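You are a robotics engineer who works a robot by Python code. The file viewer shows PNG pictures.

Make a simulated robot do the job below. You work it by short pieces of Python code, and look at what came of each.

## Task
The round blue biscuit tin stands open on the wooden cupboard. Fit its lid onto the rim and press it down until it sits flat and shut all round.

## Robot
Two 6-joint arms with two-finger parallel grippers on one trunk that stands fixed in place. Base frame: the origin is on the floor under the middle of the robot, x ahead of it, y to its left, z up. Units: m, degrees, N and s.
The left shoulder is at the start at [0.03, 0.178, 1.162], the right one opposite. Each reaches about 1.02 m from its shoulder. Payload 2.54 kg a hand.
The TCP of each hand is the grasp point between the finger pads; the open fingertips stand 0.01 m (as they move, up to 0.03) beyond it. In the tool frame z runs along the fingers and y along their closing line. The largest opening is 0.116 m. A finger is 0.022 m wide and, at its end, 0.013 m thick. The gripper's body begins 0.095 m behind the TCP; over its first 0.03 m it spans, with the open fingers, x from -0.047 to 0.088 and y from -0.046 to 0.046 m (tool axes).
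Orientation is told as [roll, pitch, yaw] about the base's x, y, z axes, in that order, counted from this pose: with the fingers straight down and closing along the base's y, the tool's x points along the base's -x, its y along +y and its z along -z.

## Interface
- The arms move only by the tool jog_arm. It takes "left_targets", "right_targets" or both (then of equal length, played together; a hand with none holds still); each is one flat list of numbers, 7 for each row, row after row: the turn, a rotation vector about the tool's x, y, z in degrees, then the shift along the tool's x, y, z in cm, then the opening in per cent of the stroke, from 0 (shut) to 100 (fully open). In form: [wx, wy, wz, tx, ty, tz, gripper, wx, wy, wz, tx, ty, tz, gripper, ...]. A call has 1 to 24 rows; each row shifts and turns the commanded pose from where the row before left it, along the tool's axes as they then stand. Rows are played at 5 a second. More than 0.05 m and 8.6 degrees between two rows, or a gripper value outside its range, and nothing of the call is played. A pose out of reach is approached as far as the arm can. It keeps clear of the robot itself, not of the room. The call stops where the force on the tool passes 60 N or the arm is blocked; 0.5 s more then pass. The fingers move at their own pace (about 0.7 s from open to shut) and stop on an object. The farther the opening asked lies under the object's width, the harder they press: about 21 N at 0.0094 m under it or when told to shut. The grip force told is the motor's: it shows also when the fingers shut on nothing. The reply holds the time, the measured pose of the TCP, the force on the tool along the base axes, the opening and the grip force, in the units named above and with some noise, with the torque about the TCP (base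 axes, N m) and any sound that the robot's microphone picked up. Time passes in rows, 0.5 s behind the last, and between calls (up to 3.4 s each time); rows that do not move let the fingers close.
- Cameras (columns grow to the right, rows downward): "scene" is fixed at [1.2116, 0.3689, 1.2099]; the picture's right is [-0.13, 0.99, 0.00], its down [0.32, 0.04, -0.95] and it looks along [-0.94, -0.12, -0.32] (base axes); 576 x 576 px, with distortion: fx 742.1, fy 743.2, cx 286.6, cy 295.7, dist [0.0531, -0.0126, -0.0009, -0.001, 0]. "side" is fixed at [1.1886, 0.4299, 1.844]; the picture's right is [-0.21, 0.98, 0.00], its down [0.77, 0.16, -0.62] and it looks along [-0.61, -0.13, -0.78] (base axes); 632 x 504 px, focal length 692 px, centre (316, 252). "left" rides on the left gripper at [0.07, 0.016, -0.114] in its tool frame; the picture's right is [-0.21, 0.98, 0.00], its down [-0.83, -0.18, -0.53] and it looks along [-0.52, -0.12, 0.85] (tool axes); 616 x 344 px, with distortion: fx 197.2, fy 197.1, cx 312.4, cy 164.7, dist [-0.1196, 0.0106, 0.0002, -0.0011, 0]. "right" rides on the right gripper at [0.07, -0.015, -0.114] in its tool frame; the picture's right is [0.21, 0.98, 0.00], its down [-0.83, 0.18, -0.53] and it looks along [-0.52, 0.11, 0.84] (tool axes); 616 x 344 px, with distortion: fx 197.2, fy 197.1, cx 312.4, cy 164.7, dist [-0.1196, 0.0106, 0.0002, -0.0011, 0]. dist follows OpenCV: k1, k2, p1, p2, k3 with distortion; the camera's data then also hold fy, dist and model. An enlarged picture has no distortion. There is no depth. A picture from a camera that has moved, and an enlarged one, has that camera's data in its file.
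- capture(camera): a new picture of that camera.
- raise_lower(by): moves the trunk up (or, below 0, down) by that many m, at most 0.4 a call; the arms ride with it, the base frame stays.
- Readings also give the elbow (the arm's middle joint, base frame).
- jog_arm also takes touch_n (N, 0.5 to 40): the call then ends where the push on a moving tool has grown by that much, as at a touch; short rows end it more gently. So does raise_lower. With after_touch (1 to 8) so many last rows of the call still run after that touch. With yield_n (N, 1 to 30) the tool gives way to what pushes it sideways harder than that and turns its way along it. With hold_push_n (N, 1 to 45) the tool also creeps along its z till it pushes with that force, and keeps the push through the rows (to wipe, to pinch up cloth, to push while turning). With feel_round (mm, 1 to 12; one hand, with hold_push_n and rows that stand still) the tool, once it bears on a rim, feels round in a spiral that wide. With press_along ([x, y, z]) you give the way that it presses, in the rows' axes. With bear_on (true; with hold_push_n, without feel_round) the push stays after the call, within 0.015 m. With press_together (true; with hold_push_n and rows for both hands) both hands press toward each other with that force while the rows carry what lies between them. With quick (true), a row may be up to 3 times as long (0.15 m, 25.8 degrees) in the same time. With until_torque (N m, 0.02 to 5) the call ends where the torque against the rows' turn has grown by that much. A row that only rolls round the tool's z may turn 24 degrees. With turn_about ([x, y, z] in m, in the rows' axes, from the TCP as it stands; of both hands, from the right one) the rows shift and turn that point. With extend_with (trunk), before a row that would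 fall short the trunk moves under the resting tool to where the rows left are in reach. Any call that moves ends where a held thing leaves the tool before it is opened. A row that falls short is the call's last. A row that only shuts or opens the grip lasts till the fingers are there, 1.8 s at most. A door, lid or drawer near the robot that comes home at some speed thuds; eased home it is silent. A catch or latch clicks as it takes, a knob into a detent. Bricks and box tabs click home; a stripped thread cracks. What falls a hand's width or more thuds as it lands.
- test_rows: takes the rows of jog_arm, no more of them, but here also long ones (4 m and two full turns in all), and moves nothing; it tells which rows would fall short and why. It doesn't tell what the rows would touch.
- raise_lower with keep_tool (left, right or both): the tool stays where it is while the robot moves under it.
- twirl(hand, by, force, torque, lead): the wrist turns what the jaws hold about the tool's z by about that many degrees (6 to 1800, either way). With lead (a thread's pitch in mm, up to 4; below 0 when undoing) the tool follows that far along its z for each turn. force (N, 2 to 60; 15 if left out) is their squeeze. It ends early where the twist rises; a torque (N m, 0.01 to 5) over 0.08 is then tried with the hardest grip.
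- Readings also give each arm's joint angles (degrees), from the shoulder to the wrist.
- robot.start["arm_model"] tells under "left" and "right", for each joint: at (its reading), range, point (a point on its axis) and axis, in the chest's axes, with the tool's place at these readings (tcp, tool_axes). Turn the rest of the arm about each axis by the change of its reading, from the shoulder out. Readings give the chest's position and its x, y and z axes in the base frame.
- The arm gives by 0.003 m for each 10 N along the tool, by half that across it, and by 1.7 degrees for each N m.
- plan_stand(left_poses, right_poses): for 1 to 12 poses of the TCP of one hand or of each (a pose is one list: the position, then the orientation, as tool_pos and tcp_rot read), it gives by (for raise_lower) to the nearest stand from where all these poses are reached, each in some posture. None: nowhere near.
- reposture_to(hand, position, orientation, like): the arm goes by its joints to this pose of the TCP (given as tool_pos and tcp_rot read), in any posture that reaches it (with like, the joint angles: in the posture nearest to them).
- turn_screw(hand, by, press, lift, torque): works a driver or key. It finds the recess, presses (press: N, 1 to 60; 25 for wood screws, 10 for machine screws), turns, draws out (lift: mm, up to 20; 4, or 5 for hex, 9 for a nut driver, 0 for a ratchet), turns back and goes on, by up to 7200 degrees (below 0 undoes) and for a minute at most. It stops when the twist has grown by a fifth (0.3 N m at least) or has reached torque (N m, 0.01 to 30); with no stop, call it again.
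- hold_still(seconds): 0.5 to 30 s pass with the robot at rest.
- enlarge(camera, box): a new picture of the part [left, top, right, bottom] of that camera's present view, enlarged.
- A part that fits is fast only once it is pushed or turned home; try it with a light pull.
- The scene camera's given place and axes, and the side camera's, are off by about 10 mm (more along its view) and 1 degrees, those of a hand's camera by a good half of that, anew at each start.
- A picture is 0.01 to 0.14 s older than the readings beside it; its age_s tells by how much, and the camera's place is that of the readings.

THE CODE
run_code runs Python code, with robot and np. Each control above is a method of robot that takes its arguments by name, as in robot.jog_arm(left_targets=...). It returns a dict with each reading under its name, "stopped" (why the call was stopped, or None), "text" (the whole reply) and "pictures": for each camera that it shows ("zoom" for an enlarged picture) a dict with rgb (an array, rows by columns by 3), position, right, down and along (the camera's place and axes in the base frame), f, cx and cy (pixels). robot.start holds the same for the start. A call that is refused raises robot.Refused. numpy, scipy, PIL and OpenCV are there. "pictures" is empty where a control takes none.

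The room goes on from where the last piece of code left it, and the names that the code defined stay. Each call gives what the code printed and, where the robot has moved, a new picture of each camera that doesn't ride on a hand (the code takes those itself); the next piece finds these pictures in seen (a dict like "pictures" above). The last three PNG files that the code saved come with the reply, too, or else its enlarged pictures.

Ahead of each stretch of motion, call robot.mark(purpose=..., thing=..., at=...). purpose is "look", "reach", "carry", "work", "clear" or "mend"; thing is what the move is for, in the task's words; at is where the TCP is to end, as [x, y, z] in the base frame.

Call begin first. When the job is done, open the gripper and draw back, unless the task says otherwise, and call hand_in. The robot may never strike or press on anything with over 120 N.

Request:
begin()

```text
The code runs in /workdir/runs/start0.
clock: 0.0
left_tool_pos: [0.3154, 0.3303, 1.1537]
left_tcp_rot: [0.1, -0.1, 0.1]
left_ft_force: [0.5, -0.8, 0.6]
left_moment: [0.01, -0.03, 0.03]
left_width: 0.1161
left_grasp_force: 0.3
left_joint angles: [28.0, -14.8, 0.0, 108.3, -0.1, 89.9, -28.0]
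left_elbow: [-0.0505, 0.1381, 1.5042]
right_tool_pos: [0.6041, 0.0926, 1.1517]
right_tcp_rot: [-0.1, 0.2, 0.0]
right_ft_force: [-0.4, 0.4, -0.4]
right_moment: [0.01, -0.05, 0.01]
right_width: 0.1162
right_grasp_force: 0.1
right_joint angles: [-25.3, 36.2, 0.0, 98.5, 0.0, 89.9, 25.4]
right_elbow: [0.2161, -0.0893, 1.4495]
trunk travel left (down, up): [-0.21, 0.33]
chest position: [0.0027, 0.0014, 1.1605]
chest axes: [[1.0, -0.0002, -0.0023], [0.0002, 1.0, -0.001], [0.0023, 0.001, 1.0]]
at 0 s; pictures: scene, side
```

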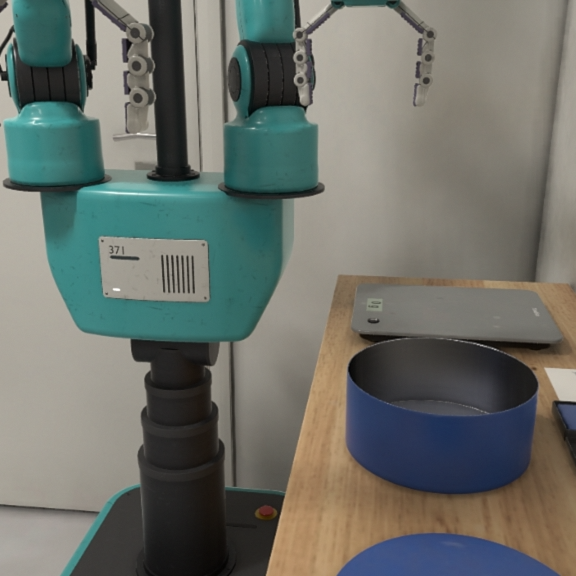

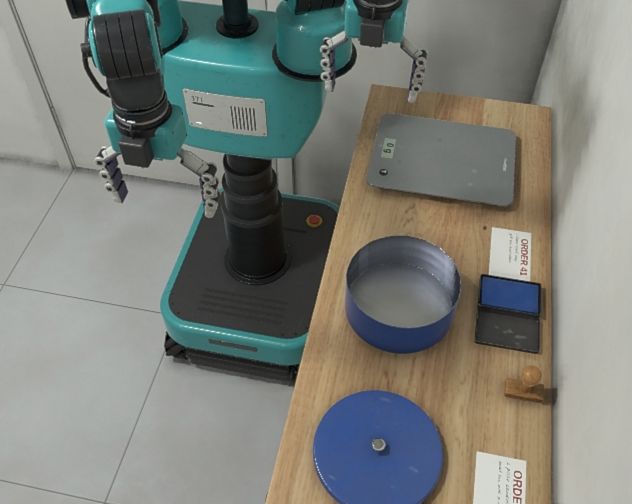

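```python
print(robot.start.keys())
for k,v in robot.start.items():
    if k not in('pictures',): print(k, v)
for k,p in robot.start['pictures'].items():
    print(k,{a:b for a,b in p.items() if a!='rgb'})
from PIL import Image
z1=robot.enlarge(camera='side',box=[300,370,460,504])
z2=robot.enlarge(camera='side',box=[325,220,485,370])
z3=robot.enlarge(camera='scene',box=[320,320,576,576])
for i,z in enumerate([z1,z2,z3]):
    p=z['pictures']['zoom']; print({a:b for a,b in p.items() if a!='rgb'}, p['rgb'].shape)
    Image.fromarray(p['rgb']).save(f'z{i}.png')
```

```text
dict_keys(['stopped', 'text', 'clock', 'left_tool_pos', 'left_tcp_rot', 'left_ft_force', 'left_moment', 'left_width', 'left_grasp_force', 'left_joint angles', 'left_elbow', 'right_tool_pos', 'right_tcp_rot', 'right_ft_force', 'right_moment', 'right_width', 'right_grasp_force', 'right_joint angles', 'right_elbow', 'trunk travel left (down, up)', 'chest position', 'chest axes', 'pictures', 'arm_model'])
stopped None
text clock: 0.0
left_tool_pos: [0.3154, 0.3303, 1.1537]
left_tcp_rot: [0.1, -0.1, 0.1]
left_ft_force: [0.5, -0.8, 0.6]
left_moment: [0.01, -0.03, 0.03]
left_width: 0.1161
left_grasp_force: 0.3
left_joint angles: [28.0, -14.8, 0.0, 108.3, -0.1, 89.9, -28.0]
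left_elbow: [-0.0505, 0.1381, 1.5042]
right_tool_pos: [0.6041, 0.0926, 1.1517]
right_tcp_rot: [-0.1, 0.2, 0.0]
right_ft_force: [-0.4, 0.4, -0.4]
right_moment: [0.01, -0.05, 0.01]
right_width: 0.1162
right_grasp_force: 0.1
right_joint angles: [-25.3, 36.2, 0.0, 98.5, 0.0, 89.9, 25.4]
right_elbow: [0.2161, -0.0893, 1.4495]
trunk travel left (down, up): [-0.21, 0.33]
chest position: [0.0027, 0.0014, 1.1605]
chest axes: [[1.0, -0.0002, -0.0023], [0.0002, 1.0, -0.001], [0.0023, 0.001, 1.0]]
clock 0.0
left_tool_pos [0.3154, 0.3303, 1.1537]
left_tcp_rot [0.1, -0.1, 0.1]
left_ft_force [0.5, -0.8, 0.6]
left_moment [0.01, -0.03, 0.03]
left_width 0.1161
left_grasp_force 0.3
left_joint angles [28.0, -14.8, 0.0, 108.3, -0.1, 89.9, -28.0]
left_elbow [-0.0505, 0.1381, 1.5042]
right_tool_pos [0.6041, 0.0926, 1.1517]
right_tcp_rot [-0.1, 0.2, 0.0]
right_ft_force [-0.4, 0.4, -0.4]
right_moment [0.01, -0.05, 0.01]
right_width 0.1162
right_grasp_force 0.1
right_joint angles [-25.3, 36.2, 0.0, 98.5, 0.0, 89.9, 25.4]
right_elbow [0.2161, -0.0893, 1.4495]
trunk travel left (down, up) [-0.21, 0.33]
chest position [0.0027, 0.0014, 1.1605]
chest axes [[1.0, -0.0002, -0.0023], [0.0002, 1.0, -0.001], [0.0023, 0.001, 1.0]]
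arm_model {'left': {'at': [28.02, -14.8, 0.0, 108.32, -0.05, 89.85, -28.01], 'range': [[-129.0, 129.0], [-52.0, 84.0], [0.0, 0.0], [28.0, 167.0], [-164.0, 164.0], [-115.0, 115.0], [-172.0, 172.0]], 'point': [[0.0277, 0.1771, -0.1622], [0.0273, 0.1769, 0.0016], [0.0032, 0.1641, 0.1041], [-0.0532, 0.1341, 0.3432], [0.2206, 0.2798, 0.2414], [0.3088, 0.3268, 0.2416], [0.3091, 0.327, 0.1766]], 'axis': [[-0.0023, -0.001, 1.0], [0.0, 0.0, 0.0], [0.0, 0.0, 0.0], [0.0, 0.0, 0.0], [-0.8828, -0.4698, -0.0025], [-0.4698, 0.8828, 0.0007], [-0.0042, -0.0031, 1.0]], 'slides': [False, False, False, False, False, False, False], 'tcp': [0.3099, 0.3275, -0.0034], 'tool_axes': [[-1.0, -0.0002, -0.0042], [-0.0003, 1.0, 0.0031], [0.0042, 0.0031, -1.0]]}, 'right': {'at': [-25.34, 36.21, 0.0, 98.5, -0.03, 89.93, 25.35], 'range': [[-129.0, 129.0], [-52.0, 84.0], [0.0, 0.0], [28.0, 167.0], [-164.0, 164.0], [-115.0, 115.0], [-172.0, 172.0]], 'point': [[0.0277, -0.1792, -0.1626], [0.0273, -0.1793, 0.0012], [0.0838, -0.1526, 0.0869], [0.2155, -0.0902, 0.287], [0.5073, 0.048, 0.2396], [0.5977, 0.0908, 0.2398], [0.5979, 0.0909, 0.1748]], 'axis': [[0.0023, 0.001, -1.0], [0.0, 0.0, 0.0], [0.0, 0.0, 0.0], [0.0, 0.0, 0.0], [0.9038, 0.428, 0.0025], [-0.428, 0.9038, -0.0006], [0.0037, 0.0011, -1.0]], 'slides': [False, False, False, False, False, False, False], 'tcp': [0.5986, 0.091, -0.0052], 'tool_axes': [[-1.0, 0.0002, -0.0037], [0.0002, 1.0, 0.0011], [0.0037, 0.0011, -1.0]]}}
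scene {'position': array([1.2116, 0.3689, 1.2099]), 'right': array([-0.1295,  0.9916,  0.    ]), 'down': array([ 0.3197,  0.0418, -0.9466]), 'along': array([-0.9386, -0.1226, -0.3224]), 'f': 742.1, 'cx': 286.6, 'cy': 295.7, 'fy': 743.2, 'dist': array([ 0.0531, -0.0126, -0.0009, -0.001 ,  0.    ]), 'model': 'radial', 'age_s': 0.12}
right {'position': array([0.5348, 0.0771, 1.267 ]), 'right': array([-2.137e-01,  9.769e-01, -7.000e-04]), 'down': array([0.8272, 0.1813, 0.5318]), 'along': array([ 0.5196,  0.1131, -0.8468]), 'f': 197.2, 'cx': 312.4, 'cy': 164.7, 'fy': 197.1, 'dist': array([-0.1196,  0.0106,  0.0002, -0.0011,  0.    ]), 'model': 'radial', 'age_s': 0.13}
left {'position': array([0.2457, 0.3448, 1.2676]), 'right': array([2.152e-01, 9.766e-01, 8.000e-04]), 'down': array([ 0.8256, -0.1822,  0.5341]), 'along': array([ 0.5217, -0.1143, -0.8455]), 'f': 197.2, 'cx': 312.4, 'cy': 164.7, 'fy': 197.1, 'dist': array([-0.1196,  0.0106,  0.0002, -0.0011,  0.    ]), 'model': 'radial', 'age_s': 0.111}
side {'position': array([1.1886, 0.4299, 1.844 ]), 'right': array([-0.2079,  0.9781,  0.    ]), 'down': array([ 0.7675,  0.1631, -0.6199]), 'along': array([-0.6063, -0.1289, -0.7847]), 'f': 692.4, 'cx': 316.0, 'cy': 252.0, 'age_s': 0.117}
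{'position': array([1.1886, 0.4299, 1.844 ]), 'right': array([-0.2079,  0.9781,  0.    ]), 'down': array([ 0.7675,  0.1631, -0.6199]), 'along': array([-0.6063, -0.1289, -0.7847]), 'f': 2604.1, 'cx': 75.3, 'cy': -443.8, 'age_s': 0.117} (504, 632, 3)
{'position': array([1.1886, 0.4299, 1.844 ]), 'right': array([-0.2079,  0.9781,  0.    ]), 'down': array([ 0.7675,  0.1631, -0.6199]), 'along': array([-0.6063, -0.1289, -0.7847]), 'f': 2326.3, 'cx': 17.0, 'cy': 107.5, 'age_s': 0.117} (504, 632, 3)
{'position': array([1.2116, 0.3689, 1.2099]), 'right': array([-0.1295,  0.9916,  0.    ]), 'down': array([ 0.3197,  0.0418, -0.9466]), 'along': array([-0.9386, -0.1226, -0.3224]), 'f': 1681.3, 'cx': -75.5, 'cy': -54.5, 'age_s': 0.12} (576, 576, 3)
at 0 s; pictures: z0.png, z1.png, z2.png
```

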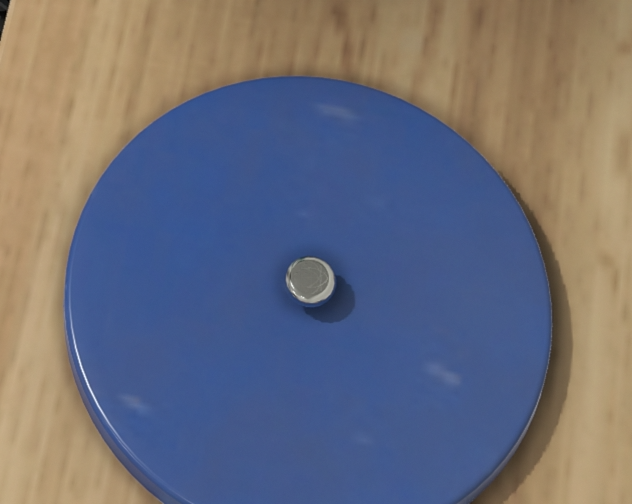

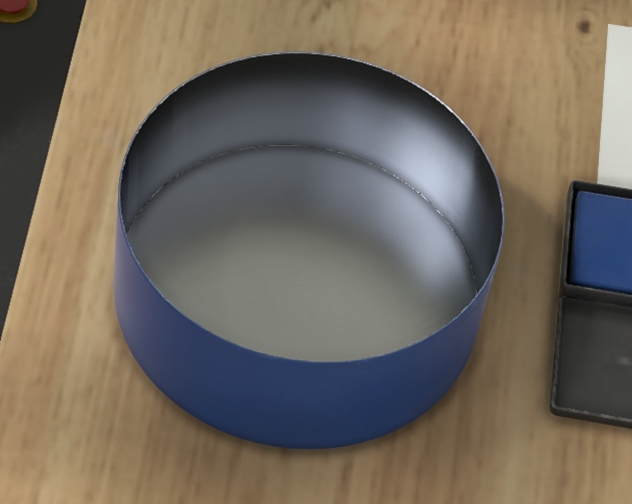

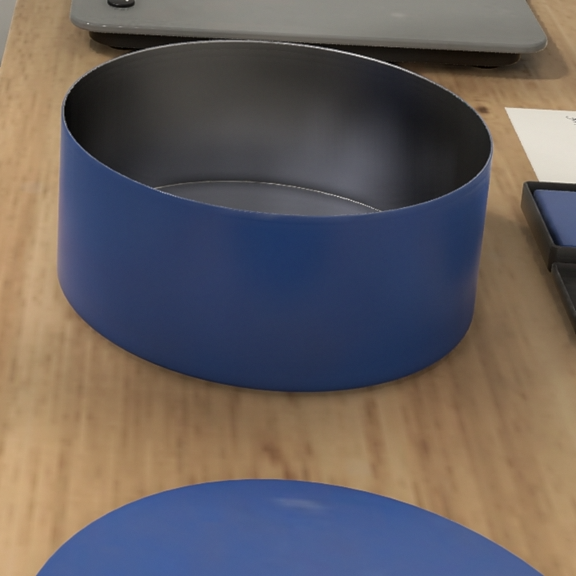

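```python
Z=[z['pictures']['zoom'] for z in (z1,z2,z3)]
L0=robot.capture(camera='left')['pictures']['left']; R0=robot.capture(camera='right')['pictures']['right']
Image.fromarray(L0['rgb']).resize((1232,688),Image.LANCZOS).save('l.png')
Image.fromarray(R0['rgb']).resize((1232,688),Image.LANCZOS).save('r.png')
```

```text
at 0 s; pictures: l.png, r.png
```

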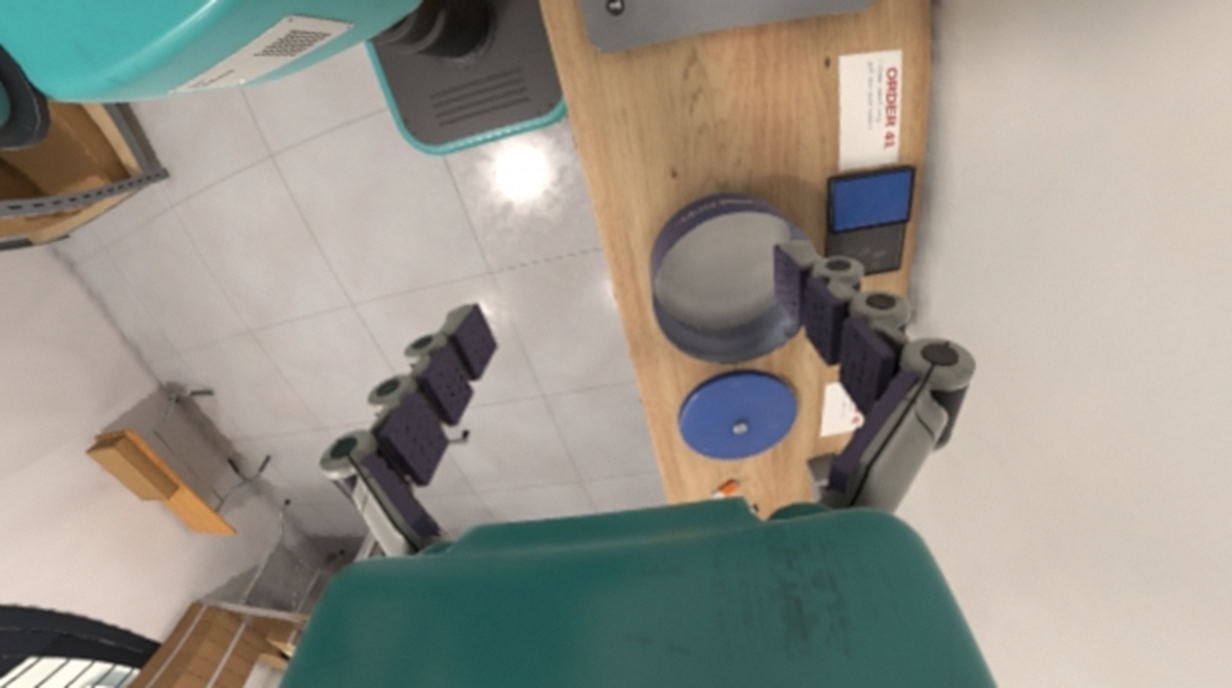

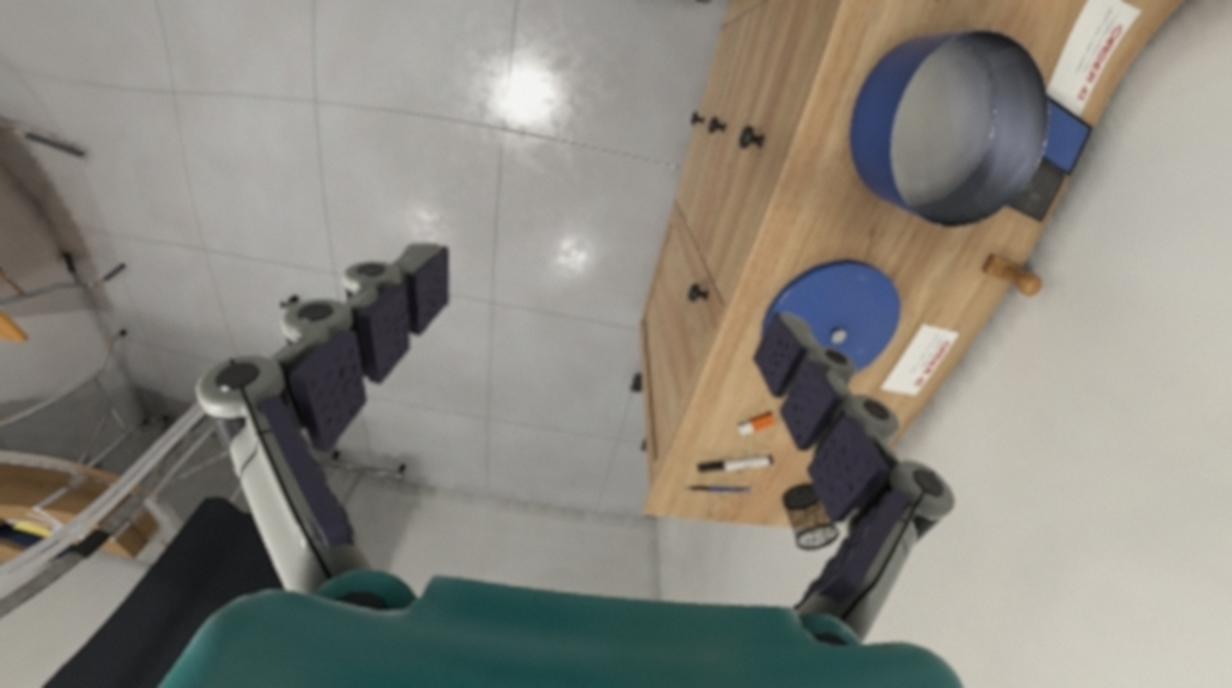

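```python
import cv2
def zoom(cam,box,fn=None):
    p=robot.enlarge(camera=cam,box=box)['pictures']['zoom']
    if fn: Image.fromarray(p['rgb']).save(fn)
    return p
ZL=zoom('left',[300,85,440,235],'zl.png')
ZR=zoom('right',[410,5,540,120],'zr.png')
ZR2=zoom('right',[370,120,470,200],'zr2.png')
for p in (ZL,ZR,ZR2): print({a:b for a,b in p.items() if a!='rgb'},p['rgb'].shape)
```

```text
{'position': array([0.2457, 0.3448, 1.2676]), 'right': array([2.152e-01, 9.766e-01, 8.000e-04]), 'down': array([ 0.8256, -0.1822,  0.5341]), 'along': array([ 0.5217, -0.1143, -0.8455]), 'f': 420.6, 'cx': 173.4, 'cy': 184.7, 'age_s': 0.111} (346, 616, 3)
{'position': array([0.5348, 0.0771, 1.267 ]), 'right': array([-2.137e-01,  9.769e-01, -7.000e-04]), 'down': array([0.8272, 0.1813, 0.5318]), 'along': array([ 0.5196,  0.1131, -0.8468]), 'f': 358.4, 'cx': -92.3, 'cy': 430.9, 'age_s': 0.13} (346, 616, 3)
{'position': array([0.5348, 0.0771, 1.267 ]), 'right': array([-2.137e-01,  9.769e-01, -7.000e-04]), 'down': array([0.8272, 0.1813, 0.5318]), 'along': array([ 0.5196,  0.1131, -0.8468]), 'f': 772.9, 'cx': -148.4, 'cy': 194.1, 'age_s': 0.13} (346, 616, 3)
at 0 s; pictures: zl.png, zr.png, zr2.png
```

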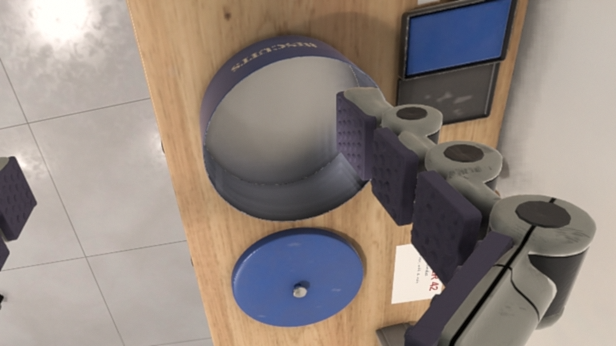

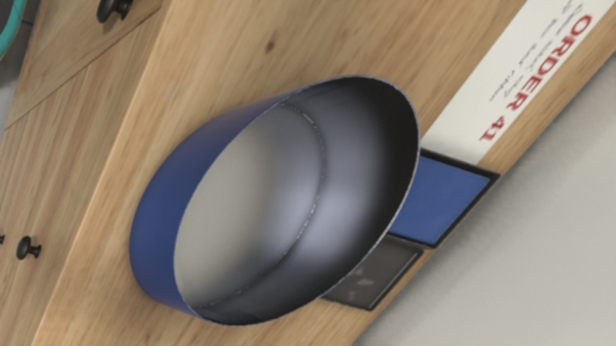

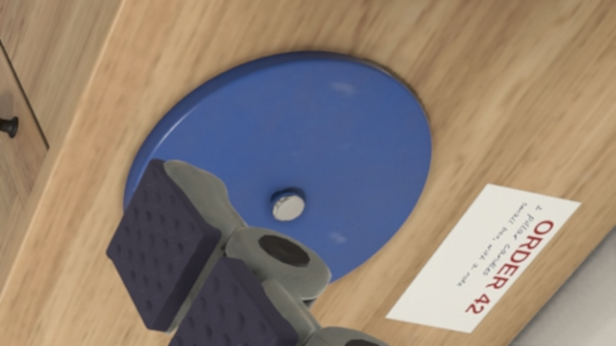

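```python
from scipy.optimize import least_squares
from scipy.spatial.transform import Rotation as Rot
def ray(p,u,v):
    d=p['along']+p['right']*(u-p['cx'])/p['f']+p['down']*(v-p['cy'])/p.get('fy',p['f'])
    return p['position'],d/np.linalg.norm(d)
def proj(p,X):
    X=np.atleast_2d(X)-p['position']
    z=X@p['along']; x=X@p['right']/z; y=X@p['down']/z
    if 'dist' in p:
        k1,k2,p1,p2,k3=p['dist']; r2=x*x+y*y; s=1+k1*r2+k2*r2**2+k3*r2**3
        x,y=x*s+2*p1*x*y+p2*(r2+2*x*x), y*s+p1*(r2+2*y*y)+2*p2*x*y
    return np.c_[p['cx']+p['f']*x,p['cy']+p.get('fy',p['f'])*y]
def tri(obs):
    A=np.zeros((3,3));b=np.zeros(3)
    for p,u,v in obs:
        o,d=ray(p,u,v);M=np.eye(3)-np.outer(d,d);A+=M;b+=M@o
    X=np.linalg.solve(A,b)
    return X,[np.round(np.linalg.norm(np.cross(X-ray(p,u,v)[0],ray(p,u,v)[1])),4) for p,u,v in obs]
def onz(p,u,v,z):
    o,d=ray(p,u,v);return o+d*(z-o[2])/d[2]
print(tri([(Z[0],310,279),(ZL,299.5,292),(ZR2,288.5,207.5)]))
print(tri([(ZL,299.5,292),(ZR2,288.5,207.5)]))
rim={'side':(Z[1],[(119,190),(140,129),(200,76),(298,52),(400,75),(470,131),(503,215),(480,290),(410,345),(320,361),(230,343),(160,296),(127,240)]),
'scene':(Z[2],[(62,112),(100,69),(160,48),(240,41),(330,50),(420,78),(475,113),(493,150),(460,189),(380,211),(290,216),(200,203),(120,175),(80,147)]),
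'left':(ZL,[(204,143),(214,108),(250,72),(305,55),(350,65),(212,180),(240,210),(285,220),(330,210),(360,187)]),
'right':(ZR,[(355,75),(400,90),(419,135),(410,190),(380,240),(320,297),(240,325),(195,315),(174,268),(190,200),(240,133),(290,95)])}
def fitc(p,pts,z):
    P=np.array([onz(p,u,v,z)[:2] for u,v in pts])
    f=lambda q:np.linalg.norm(P-q[:2],axis=1)-q[2]
    r=least_squares(f,[*P.mean(0),.08]);return np.round(r.x,4),np.round(np.std(r.fun),4)
for z in (.86,.88,.9,.92,.94):
    print(z,[(k,*fitc(p,pts,z)) for k,(p,pts) in rim.items()])
```

```text
(array([0.75049271, 0.43135718, 0.82180978]), [np.float64(0.0039), np.float64(0.0041), np.float64(0.0034)])
(array([0.75241274, 0.43013223, 0.8202687 ]), [np.float64(0.0031), np.float64(0.0031)])
0.86 [('side', array([0.4564, 0.4309, 0.0998]), np.float64(0.0006)), ('scene', array([0.435 , 0.4412, 0.1024]), np.float64(0.0009)), ('left', array([0.4783, 0.4284, 0.0989]), np.float64(0.0011)), ('right', array([0.4673, 0.4427, 0.1036]), np.float64(0.0007))]
0.88 [('side', array([0.4713, 0.4309, 0.0978]), np.float64(0.0006)), ('scene', array([0.4794, 0.4371, 0.0966]), np.float64(0.0009)), ('left', array([0.4668, 0.4243, 0.094 ]), np.float64(0.001)), ('right', array([0.4706, 0.4247, 0.0985]), np.float64(0.0007))]
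0.9 [('side', array([0.4861, 0.4309, 0.0957]), np.float64(0.0005)), ('scene', array([0.5238, 0.433 , 0.0907]), np.float64(0.0008)), ('left', array([0.4554, 0.4202, 0.0892]), np.float64(0.001)), ('right', array([0.4739, 0.4068, 0.0934]), np.float64(0.0006))]
0.92 [('side', array([0.501 , 0.4308, 0.0937]), np.float64(0.0005)), ('scene', array([0.5682, 0.4288, 0.0849]), np.float64(0.0008)), ('left', array([0.444 , 0.4161, 0.0843]), np.float64(0.0009)), ('right', array([0.4773, 0.3888, 0.0883]), np.float64(0.0006))]
0.94 [('side', array([0.5159, 0.4308, 0.0917]), np.float64(0.0005)), ('scene', array([0.6126, 0.4247, 0.079 ]), np.float64(0.0007)), ('left', array([0.4326, 0.412 , 0.0795]), np.float64(0.0009)), ('right', array([0.4806, 0.3708, 0.0832]), np.float64(0.0006))]
at 0 s; pictures: none, as the robot has not moved
```

```python
K1=zoom('side',[360,428,398,462],'k1.png')
K2=zoom('right',[405,155,435,180],'k2.png')
K3=zoom('left',[335,180,405,235],'k3.png')
for pitch in (0,-10,-20):
  for yaw in (0,20):
    print(pitch,yaw,robot.plan_stand(left_poses=[[0.751,0.431,0.815,0,pitch,yaw],[0.751,0.431,0.93,0,pitch,yaw],[0.47,0.428,0.93,0,pitch,yaw],[0.47,0.428,0.88,0,pitch,yaw]])['text'])
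```

```text
0 0 by: None
0 20 by: None
-10 0 by: 0.0
-10 20 by: 0.0
-20 0 by: 0.0
-20 20 by: 0.0
at 0 s; pictures: scene, side, k1.png, k2.png, k3.png
```

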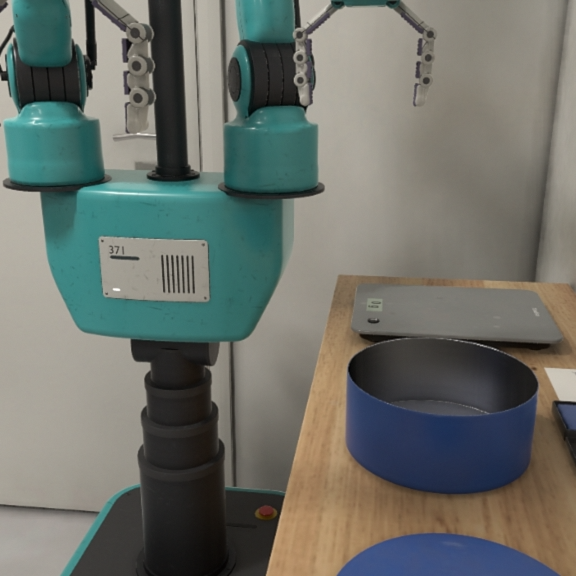

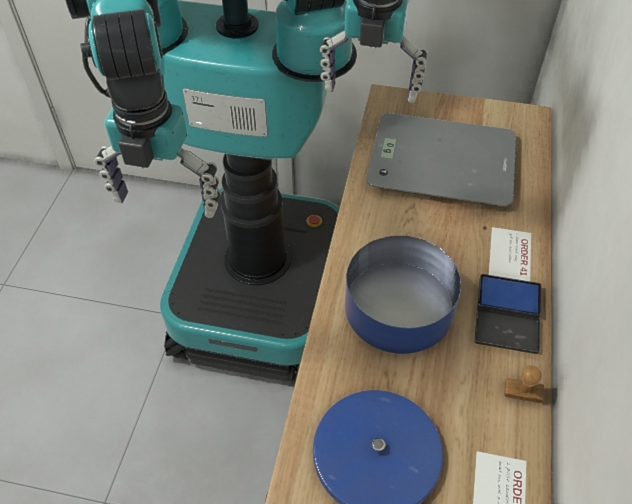

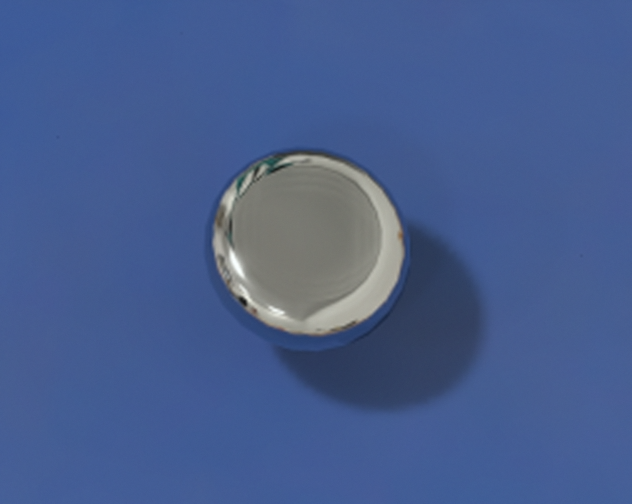

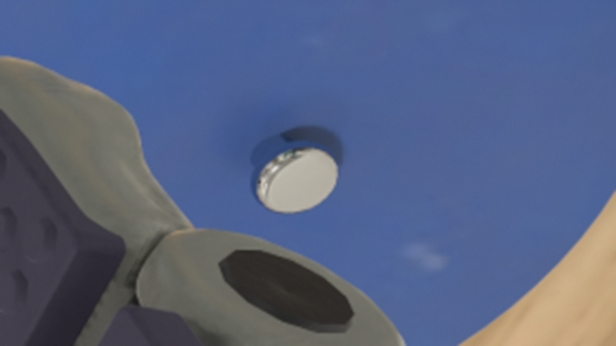

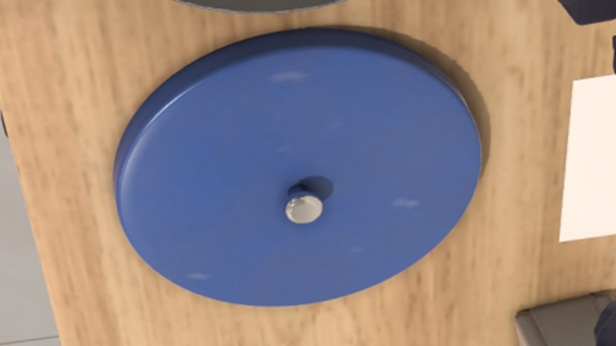

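```python
for pitch in (-2,-4,-6,-8):
  for yaw in (0,19):
    print(pitch,yaw,robot.plan_stand(left_poses=[[0.751,0.431,0.812,0,pitch,yaw],[0.751,0.431,0.87,0,pitch,yaw],[0.47,0.428,0.93,0,pitch,yaw],[0.47,0.428,0.88,0,pitch,yaw]])['text'])
# tin bottom outline
bot={'side':(Z[1],[(118,320),(140,366),(200,420),(260,443),(310,449),(370,441),(430,409),(465,365)]),
'scene':(Z[2],[(62,292),(90,326),(150,362),(220,383),(300,391),(380,382),(440,356),(468,325)]),
'left':(ZL,[(203,100),(222,66),(255,43),(290,35),(330,43),(360,66)]),
'right':(ZR,[(130,250),(136,210),(165,160),(200,130),(140,285)])}
for z in (.78,.79,.80,.81):
    print(z,[(k,*fitc(p,pts,z)) for k,(p,pts) in bot.items()])
lid={'side':(Z[0],[(66,300),(80,215),(130,141),(200,95),(295,76),(400,98),(480,155),(535,235),(551,320),(538,400)]),
'left':(K3,[(120,220),(150,266),(200,294),(280,306),(360,291),(430,251),(470,200),(481,160)]),
}
for z in (.79,.80,.81,.82):
    print(z,[(k,*fitc(p,pts,z)) for k,(p,pts) in lid.items()])
print(tri([(K1,308,241),(K2,298,180),(K3,304,209)]))
print(np.linalg.norm(onz(K1,205,245,.82)-onz(K1,410,245,.82)))
```

```text
-2 0 by: None
-2 19 by: None
-4 0 by: None
-4 19 by: None
-6 0 by: None
-6 19 by: -0.1
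-8 0 by: 0.0
-8 19 by: 0.0
0.78 [('side', array([0.4594, 0.4312, 0.0999]), np.float64(0.0002)), ('scene', array([0.4483, 0.4391, 0.1019]), np.float64(0.0002)), ('left', array([0.4854, 0.4326, 0.1059]), np.float64(0.0009)), ('right', array([0.4699, 0.4317, 0.0967]), np.float64(0.0006))]
0.79 [('side', array([0.4662, 0.4312, 0.099 ]), np.float64(0.0002)), ('scene', array([0.466 , 0.4375, 0.0995]), np.float64(0.0002)), ('left', array([0.4804, 0.4308, 0.1037]), np.float64(0.0009)), ('right', array([0.4713, 0.4244, 0.0947]), np.float64(0.0006))]
0.8 [('side', array([0.4731, 0.4312, 0.098 ]), np.float64(0.0002)), ('scene', array([0.4838, 0.4358, 0.0971]), np.float64(0.0002)), ('left', array([0.4755, 0.429 , 0.1016]), np.float64(0.0009)), ('right', array([0.4726, 0.4171, 0.0927]), np.float64(0.0006))]
0.81 [('side', array([0.4799, 0.4312, 0.0971]), np.float64(0.0002)), ('scene', array([0.5016, 0.4342, 0.0948]), np.float64(0.0002)), ('left', array([0.4706, 0.4272, 0.0994]), np.float64(0.0008)), ('right', array([0.4739, 0.4099, 0.0907]), np.float64(0.0006))]
0.79 [('side', array([0.7424, 0.435 , 0.1021]), np.float64(0.0003)), ('left', array([0.7653, 0.431 , 0.1015]), np.float64(0.0003))]
0.8 [('side', array([0.7466, 0.435 , 0.1012]), np.float64(0.0003)), ('left', array([0.7544, 0.4292, 0.0994]), np.float64(0.0003))]
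0.81 [('side', array([0.7509, 0.4349, 0.1002]), np.float64(0.0003)), ('left', array([0.7435, 0.4274, 0.0973]), np.float64(0.0003))]
0.82 [('side', array([0.7551, 0.4349, 0.0992]), np.float64(0.0003)), ('left', array([0.7326, 0.4256, 0.0951]), np.float64(0.0003))]
(array([0.75089429, 0.43133623, 0.82233875]), [np.float64(0.004), np.float64(0.0033), np.float64(0.004)])
0.021369763194776372
at 0 s; pictures: scene, side
```

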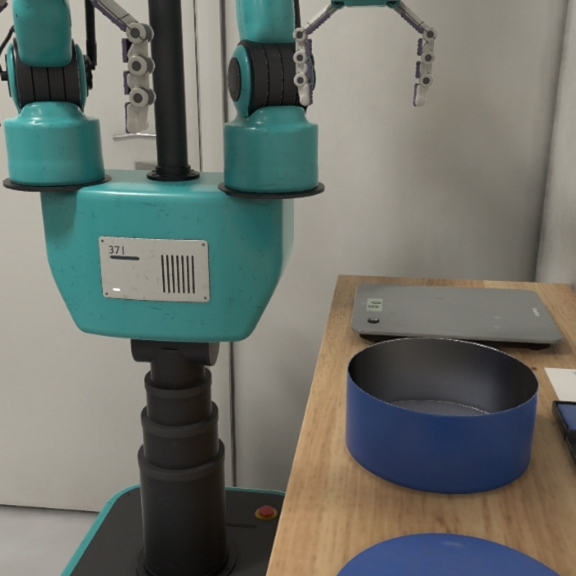

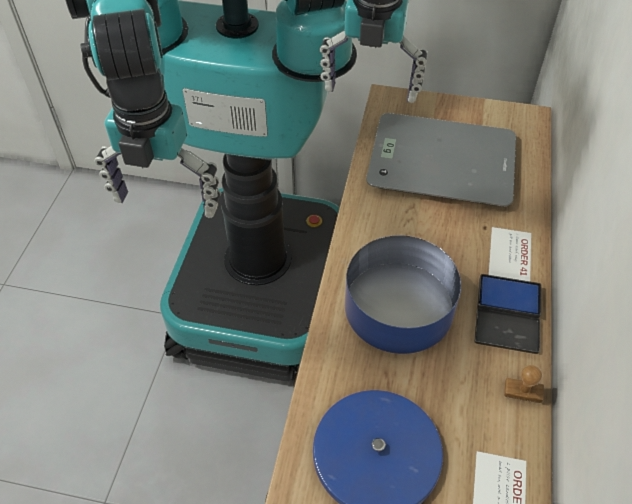

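```python
R0m=np.diag([-1.,1,-1])
def Rof(rpy): return Rot.from_euler('xyz',rpy,degrees=True).as_matrix()@R0m
def rpyof(R): return Rot.from_matrix(R@R0m.T).as_euler('xyz',degrees=True)
def rows_from(p0,Ra,poses):
    out=[];p=np.array(p0,float);R=Ra
    for q,Rq,g in poses:
        w=Rot.from_matrix(R.T@Rq).as_rotvec(degrees=True);t=R.T@(np.array(q)-p)*100
        out+= [*w,*t,g];p=np.array(q,float);R=Rq
    return [float(x) for x in out]
def line(p0,Ra,p1,Rb,g0,g1,n,ease=True):
    rv=Rot.from_matrix(Ra.T@Rb).as_rotvec();P=[]
    for i in range(1,n+1):
        s=i/n
        if ease: s=0.4*s+0.6*(3*s*s-2*s**3)
        P.append((np.array(p0)+(np.array(p1)-np.array(p0))*s,Ra@Rot.from_rotvec(rv*s).as_matrix(),g0+(g1-g0)*s))
    return P
def show(r):
    print({k:r[k] for k in ('stopped','clock','left_tool_pos','left_tcp_rot','left_ft_force','left_moment','left_width','left_grasp_force','left_joint angles','chest position')})
RG=Rof([0,-10,19])
p0=np.array(robot.start['left_tool_pos']);Ra=Rof(robot.start['left_tcp_rot'])
pA=np.array([0.45,0.385,1.035]);pB=np.array([0.738,0.427,0.89]);pC=np.array([0.748,0.430,0.83])
print(robot.test_rows(left_targets=rows_from(p0,Ra,[(pA,RG,45),(pB,RG,45),(pC,RG,45),(pC+[0,0,.1],RG,45)]))['text'])
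robot.mark(purpose='reach',thing='the lid of the biscuit tin',at=pC.tolist())
r=robot.jog_arm(left_targets=rows_from(p0,Ra,line(p0,Ra,pA,RG,100,45,8)))
print(r['text'])
LA=robot.capture(camera='left')['pictures']['left'];rA=r
Image.fromarray(LA['rgb']).resize((1232,688),Image.LANCZOS).save('l.png')
```

```text
every row is in reach
clock: 2.8
left_tool_pos: [0.4486, 0.383, 1.0366]
left_tcp_rot: [0.2, -9.9, 18.7]
left_ft_force: [-0.2, -0.9, -0.4]
left_moment: [0.03, -0.01, 0.0]
left_width: 0.0522
left_grasp_force: 0.1
left_joint angles: [26.9, 13.7, 0.0, 133.5, 1.2, 80.0, -8.3]
left_elbow: [0.1035, 0.2174, 1.506]
right_tool_pos: [0.6044, 0.0926, 1.152]
right_tcp_rot: [-0.1, 0.2, 0.0]
right_ft_force: [-0.1, 0.8, -0.8]
right_moment: [-0.03, -0.01, 0.0]
right_width: 0.1162
right_grasp_force: 0.1
right_joint angles: [-25.3, 36.2, 0.0, 98.4, -0.1, 90.0, 25.4]
right_elbow: [0.2161, -0.0893, 1.4495]
left joints allow a turn about the tool's z of: [160.0, -180.0]
trunk travel left (down, up): [-0.21, 0.33]
chest position: [0.0032, 0.0017, 1.1605]
chest axes: [[1.0, 0.0, -0.0027], [0.0, 1.0, -0.0013], [0.0027, 0.0013, 1.0]]
at 3 s; pictures: scene, side, l.png
```

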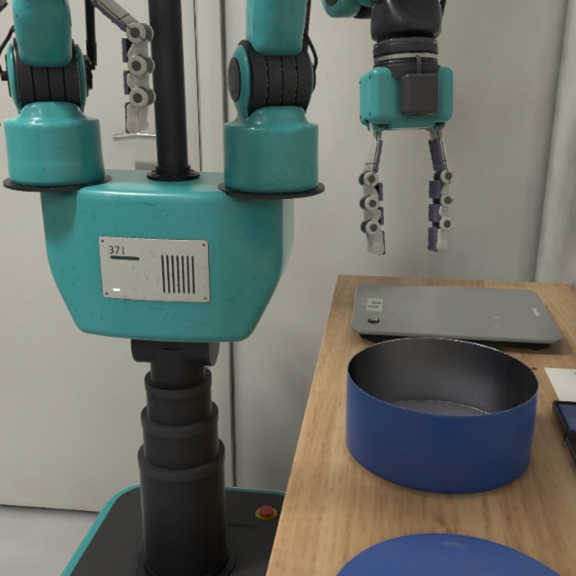

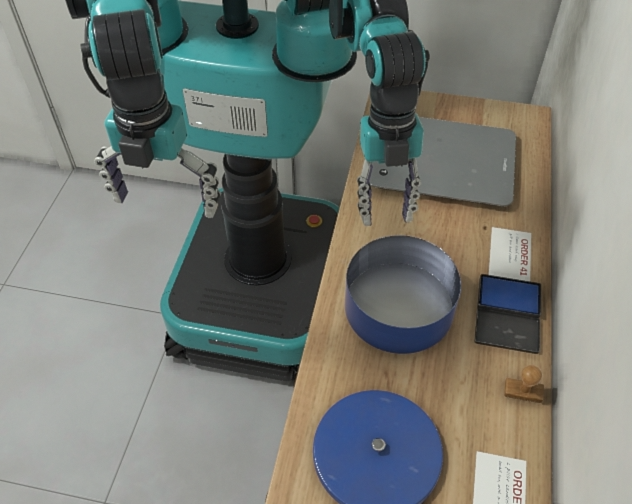

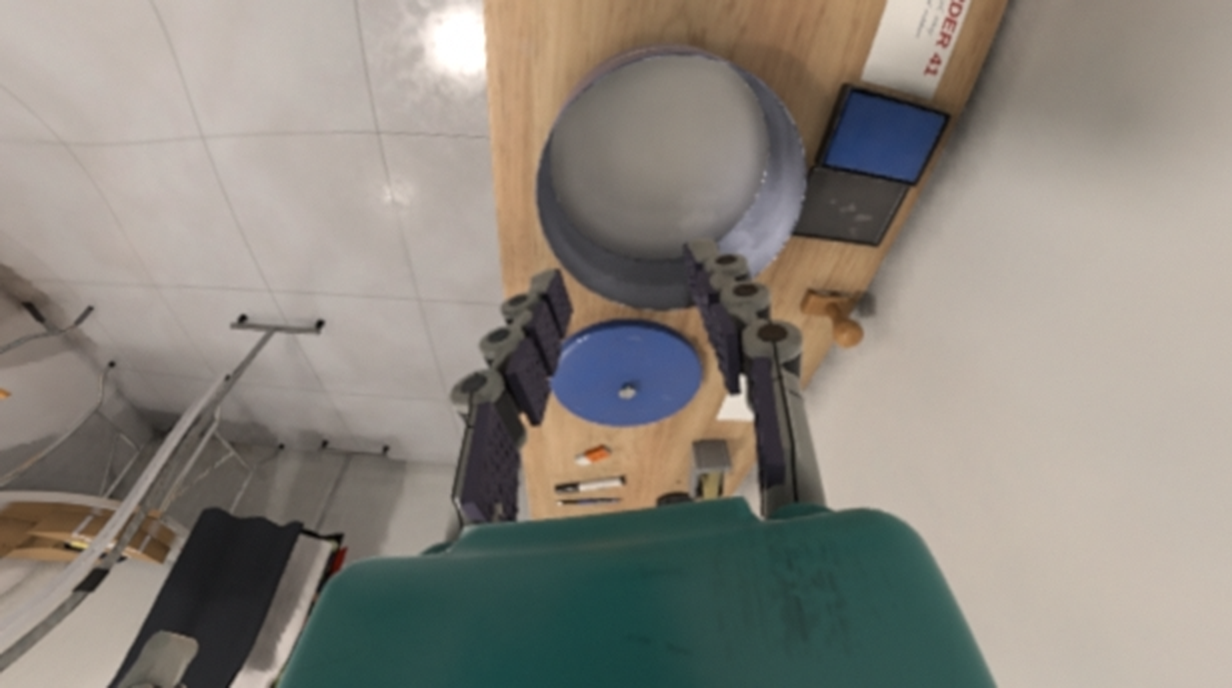

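```python
A1=zoom('left',[255,15,415,165],'a1.png')
A2=zoom('left',[270,155,360,217],'a2.png')
A3=zoom('scene',[350,160,460,270],'a3.png')
A4=zoom('left',[298,183,330,205])
A5=zoom('side',[345,160,435,235])
print(proj(A3,[np.array(rA['left_tool_pos'])+Rof(rA['left_tcp_rot'])@np.array([0,s*.026,d]) for d in (0,.02,.03) for s in (-1,1)]))
```

```text
[[112.01480715 315.04884846]
 [362.75547684 302.59051808]
 [113.93042131 416.65716006]
 [363.62534484 402.99875674]
 [114.88231074 467.14743091]
 [364.05762468 452.89650906]]
at 3 s; pictures: a1.png, a2.png, a3.png
```

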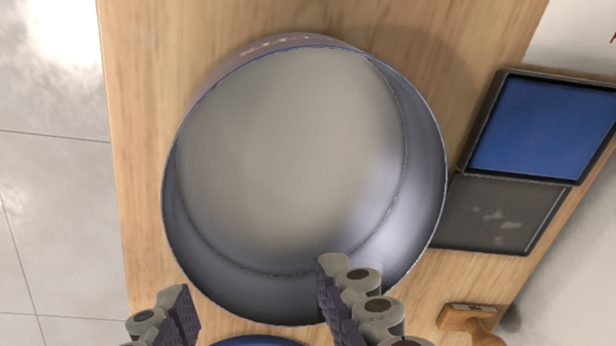

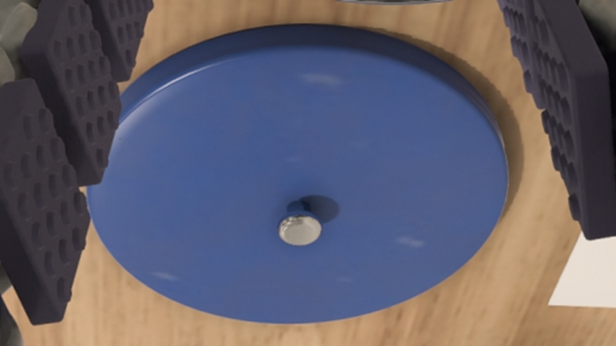

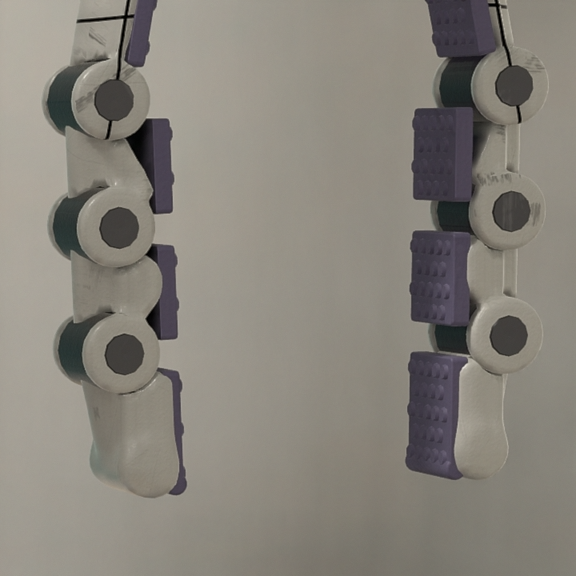

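```python
Image.fromarray(A4['rgb']).save('a4.png');Image.fromarray(A5['rgb']).save('a5.png')
A6=zoom('left',[240,105,390,190],'a6.png')
for P in (A5,A6): print(proj(P,[np.array(rA['left_tool_pos'])+Rof(rA['left_tcp_rot'])@np.array([0,s*.026,d]) for d in (0,.02,.03) for s in (-1,1)]))
```

```text
[[170.52082313 307.10729436]
 [389.74788493 287.24295479]
 [168.24117708 373.86015627]
 [384.82375006 354.01603122]
 [167.12198007 406.63261358]
 [382.40608972 386.80039284]]
[[148.06021988 257.8819373 ]
 [439.6092557  202.51399941]
 [163.95279604 202.76479689]
 [423.21027722 151.47742215]
 [170.67101061 179.46531591]
 [416.32523466 130.04992855]]
at 3 s; pictures: a4.png, a5.png, a6.png
```

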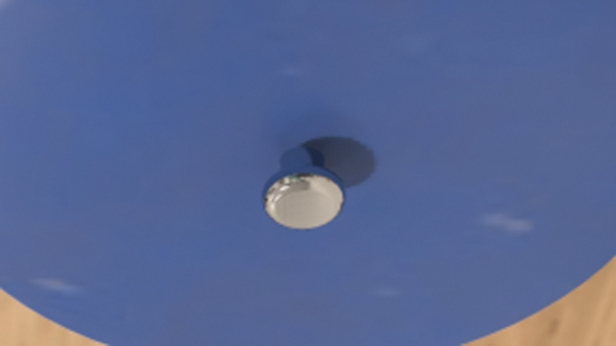

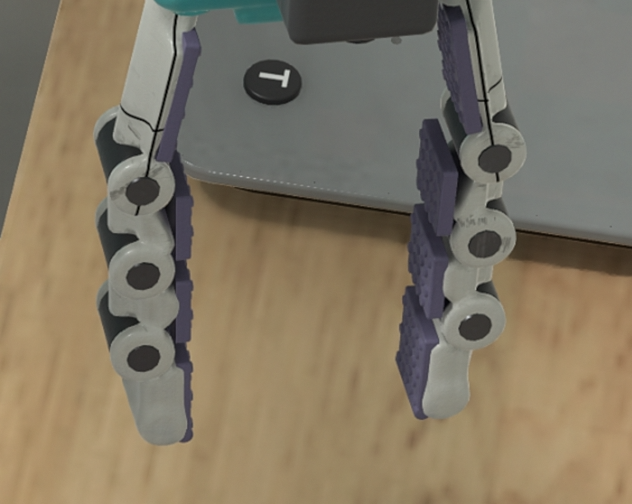

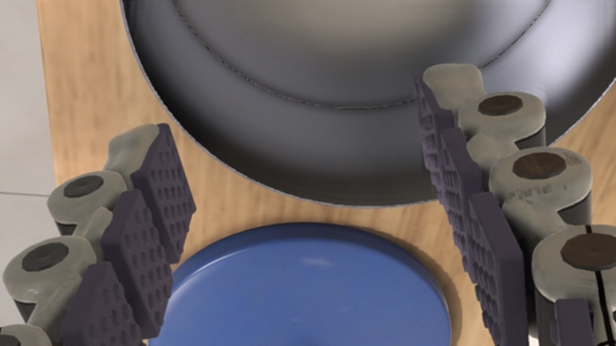

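```python
pB=np.array([0.7375,0.426,0.888])
r=robot.jog_arm(left_targets=rows_from(pA,RG,line(pA,RG,pB,RG,45,38,11)))
show(r);rB=r
LB=robot.capture(camera='left')['pictures']['left']
Image.fromarray(LB['rgb']).resize((1232,688),Image.LANCZOS).save('l.png')
B1=zoom('left',[195,15,425,210],'b1.png')
B2=zoom('left',[265,95,365,165],'b2.png')
```

```text
{'stopped': None, 'clock': 5.6, 'left_tool_pos': [0.7346, 0.4239, 0.8887], 'left_tcp_rot': [0.1, -9.9, 18.7], 'left_ft_force': [1.0, -0.7, 0.2], 'left_moment': [-0.01, -0.03, 0.0], 'left_width': 0.0457, 'left_grasp_force': 0.0, 'left_joint angles': [19.2, 65.9, 0.0, 121.9, 0.0, 79.9, -0.5], 'chest position': [0.0044, 0.0012, 1.1608]}
at 6 s; pictures: scene, side, l.png, b1.png, b2.png
```

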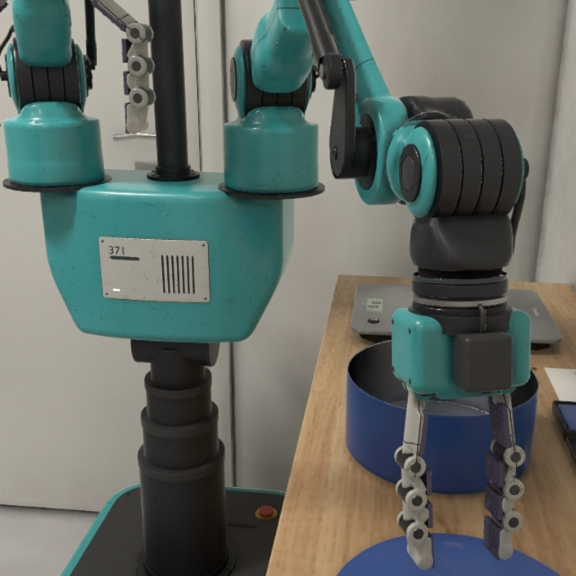

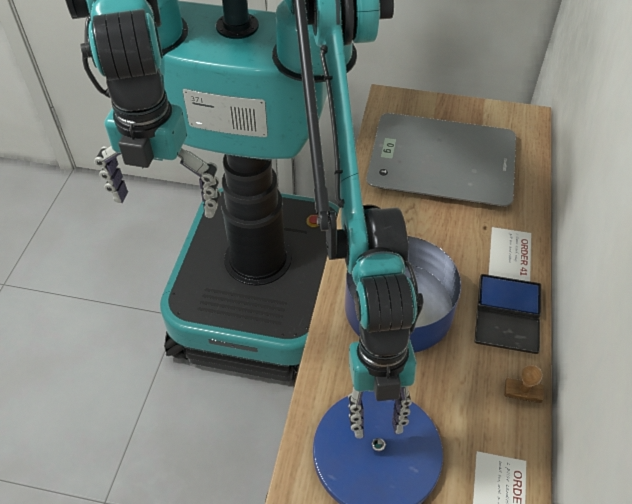

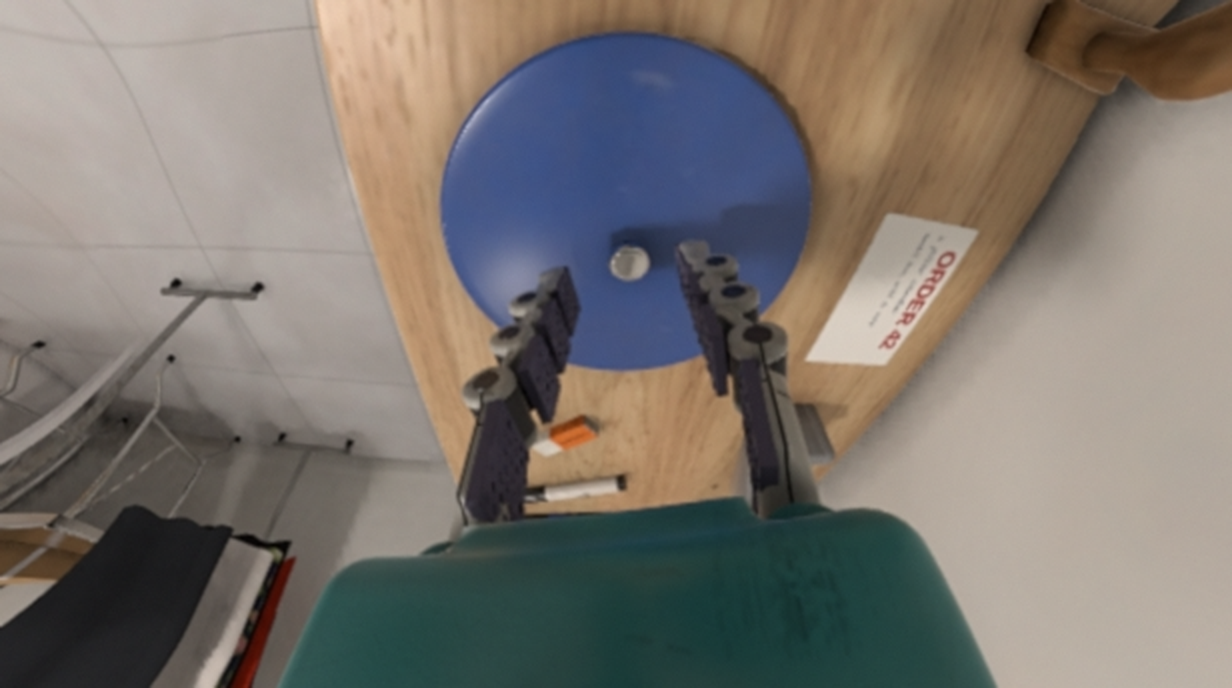

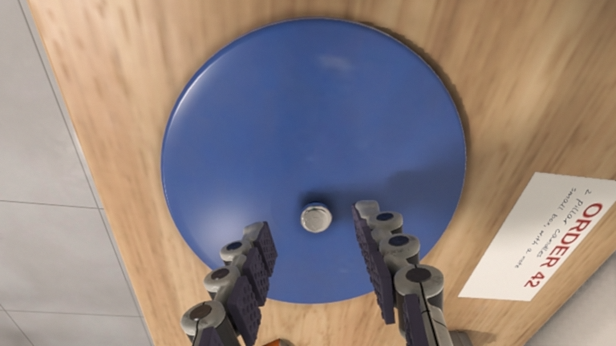

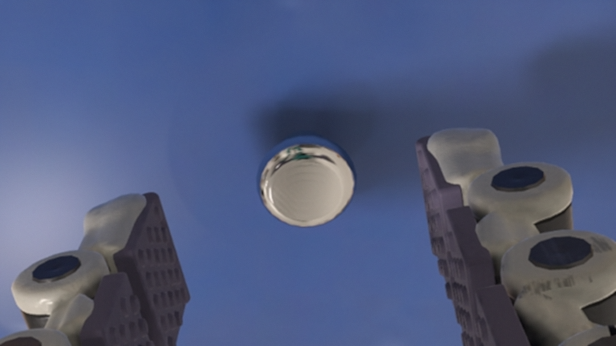

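```python
B3=zoom('side',[335,385,425,460],'b3.png')
B4=zoom('scene',[390,440,530,576],'b4.png')
print(tri([(K3,304,209),(A4,304,203),(B2,307,188)]))
print(tri([(A4,304,203),(B2,307,188),(K2,298,180)]))
print(tri([(K1,308,241),(A4,304,203),(B2,307,188)]))
from scipy.ndimage import map_coordinates,gaussian_filter
def edges(p,c,r,z,angs,w=5,mode='blue'):
    im=p['rgb'].astype(float)
    ch=gaussian_filter(im[...,2]-im[...,0],0.7) if mode=='blue' else gaussian_filter(im.mean(2),0.7)
    out=[]
    for a in np.radians(angs):
        f=lambda a:proj(p,[c[0]+r*np.cos(a),c[1]+r*np.sin(a),z])[0]
        u=f(a);t=f(a+.01)-f(a-.01);n=np.array([t[1],-t[0]]);n/=np.linalg.norm(n)
        if n@(u-proj(p,[c[0],c[1],z])[0])<0:n=-n
        s=np.arange(-w,w+.01,.1);Q=u+s[:,None]*n
        if Q.min()<1 or Q[:,0].max()>im.shape[1]-2 or Q[:,1].max()>im.shape[0]-2: continue
        v=map_coordinates(ch,[Q[:,1],Q[:,0]],order=3)
        if mode=='blue':
            if not(v[0]>-6 and v[-1]<-22): continue
            g=-np.gradient(v);i=g.argmax()
        else:
            g=-np.gradient(np.gradient(v));i=g.argmax()
        if 3<i<len(s)-4: out.append(Q[i])
    return np.array(out)
def robfit(p,pts,z):
    pts=np.array(pts)
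    for it in range(3):
        P=np.array([onz(p,u,v,z)[:2] for u,v in pts])
        r=least_squares(lambda q:np.linalg.norm(P-q[:2],axis=1)-q[2],[*P.mean(0),.09],loss='soft_l1',f_scale=.0003)
        k=np.abs(r.fun)<max(.0005,3*np.median(np.abs(r.fun)));pts=pts[k]
    return r.x,np.std(r.fun[k]),pts
q,_=fitc(B1,[(162,165),(200,70),(310,18),(420,60),(466,155),(440,240),(320,303),(190,250)],.803);print(q,_)
eB=edges(B1,q[:2],q[2],.803,np.arange(0,360,4));q,s,eB=robfit(B1,eB,.803);print('lid B',q,s,len(eB))
q,_=fitc(A1,[(161,200),(190,112),(300,46),(400,76),(447,170),(420,257),(280,326),(190,285)],.877);print(q,_)
eA=edges(A1,q[:2],q[2],.877,np.arange(-110,140,4),w=4);q,s,eA=robfit(A1,eA,.877);print('rim A',q,s,len(eA))
for P in (B3,B4,B2): print(proj(P,[np.array(rB['left_tool_pos'])+Rof(rB['left_tcp_rot'])@np.array([0,s*.0228,d]) for d in (0,.03) for s in (-1,1)]))
```

```text
(array([0.75491009, 0.4305131 , 0.81778912]), [np.float64(0.0023), np.float64(0.0018), np.float64(0.0006)])
(array([0.75349825, 0.4311842 , 0.82166945]), [np.float64(0.0007), np.float64(0.0009), np.float64(0.0015)])
(array([0.75019429, 0.43190971, 0.82417071]), [np.float64(0.003), np.float64(0.0014), np.float64(0.0019)])
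[0.7536 0.4313 0.0983] 0.0007
lid B [0.75297586 0.43085177 0.09809276] 0.00015067732592842213 75
[0.4743 0.4279 0.096 ] 0.0007
rim A [0.47373194 0.42807095 0.09631905] 0.0001753659406758854 46
[[185.20561225 218.83128929]
 [389.36169249 196.13595695]
 [182.38002047 297.02907936]
 [382.6424437  274.52539016]]
[[108.43157635 299.19891511]
 [350.54761802 269.16543836]
 [109.74255601 458.30997807]
 [349.76112507 426.11533226]]
[[143.45334556 364.34220084]
 [462.01837194 304.03146427]
 [166.80629174 266.89442483]
 [434.31619417 213.17494106]]
at 6 s; pictures: b3.png, b4.png
```

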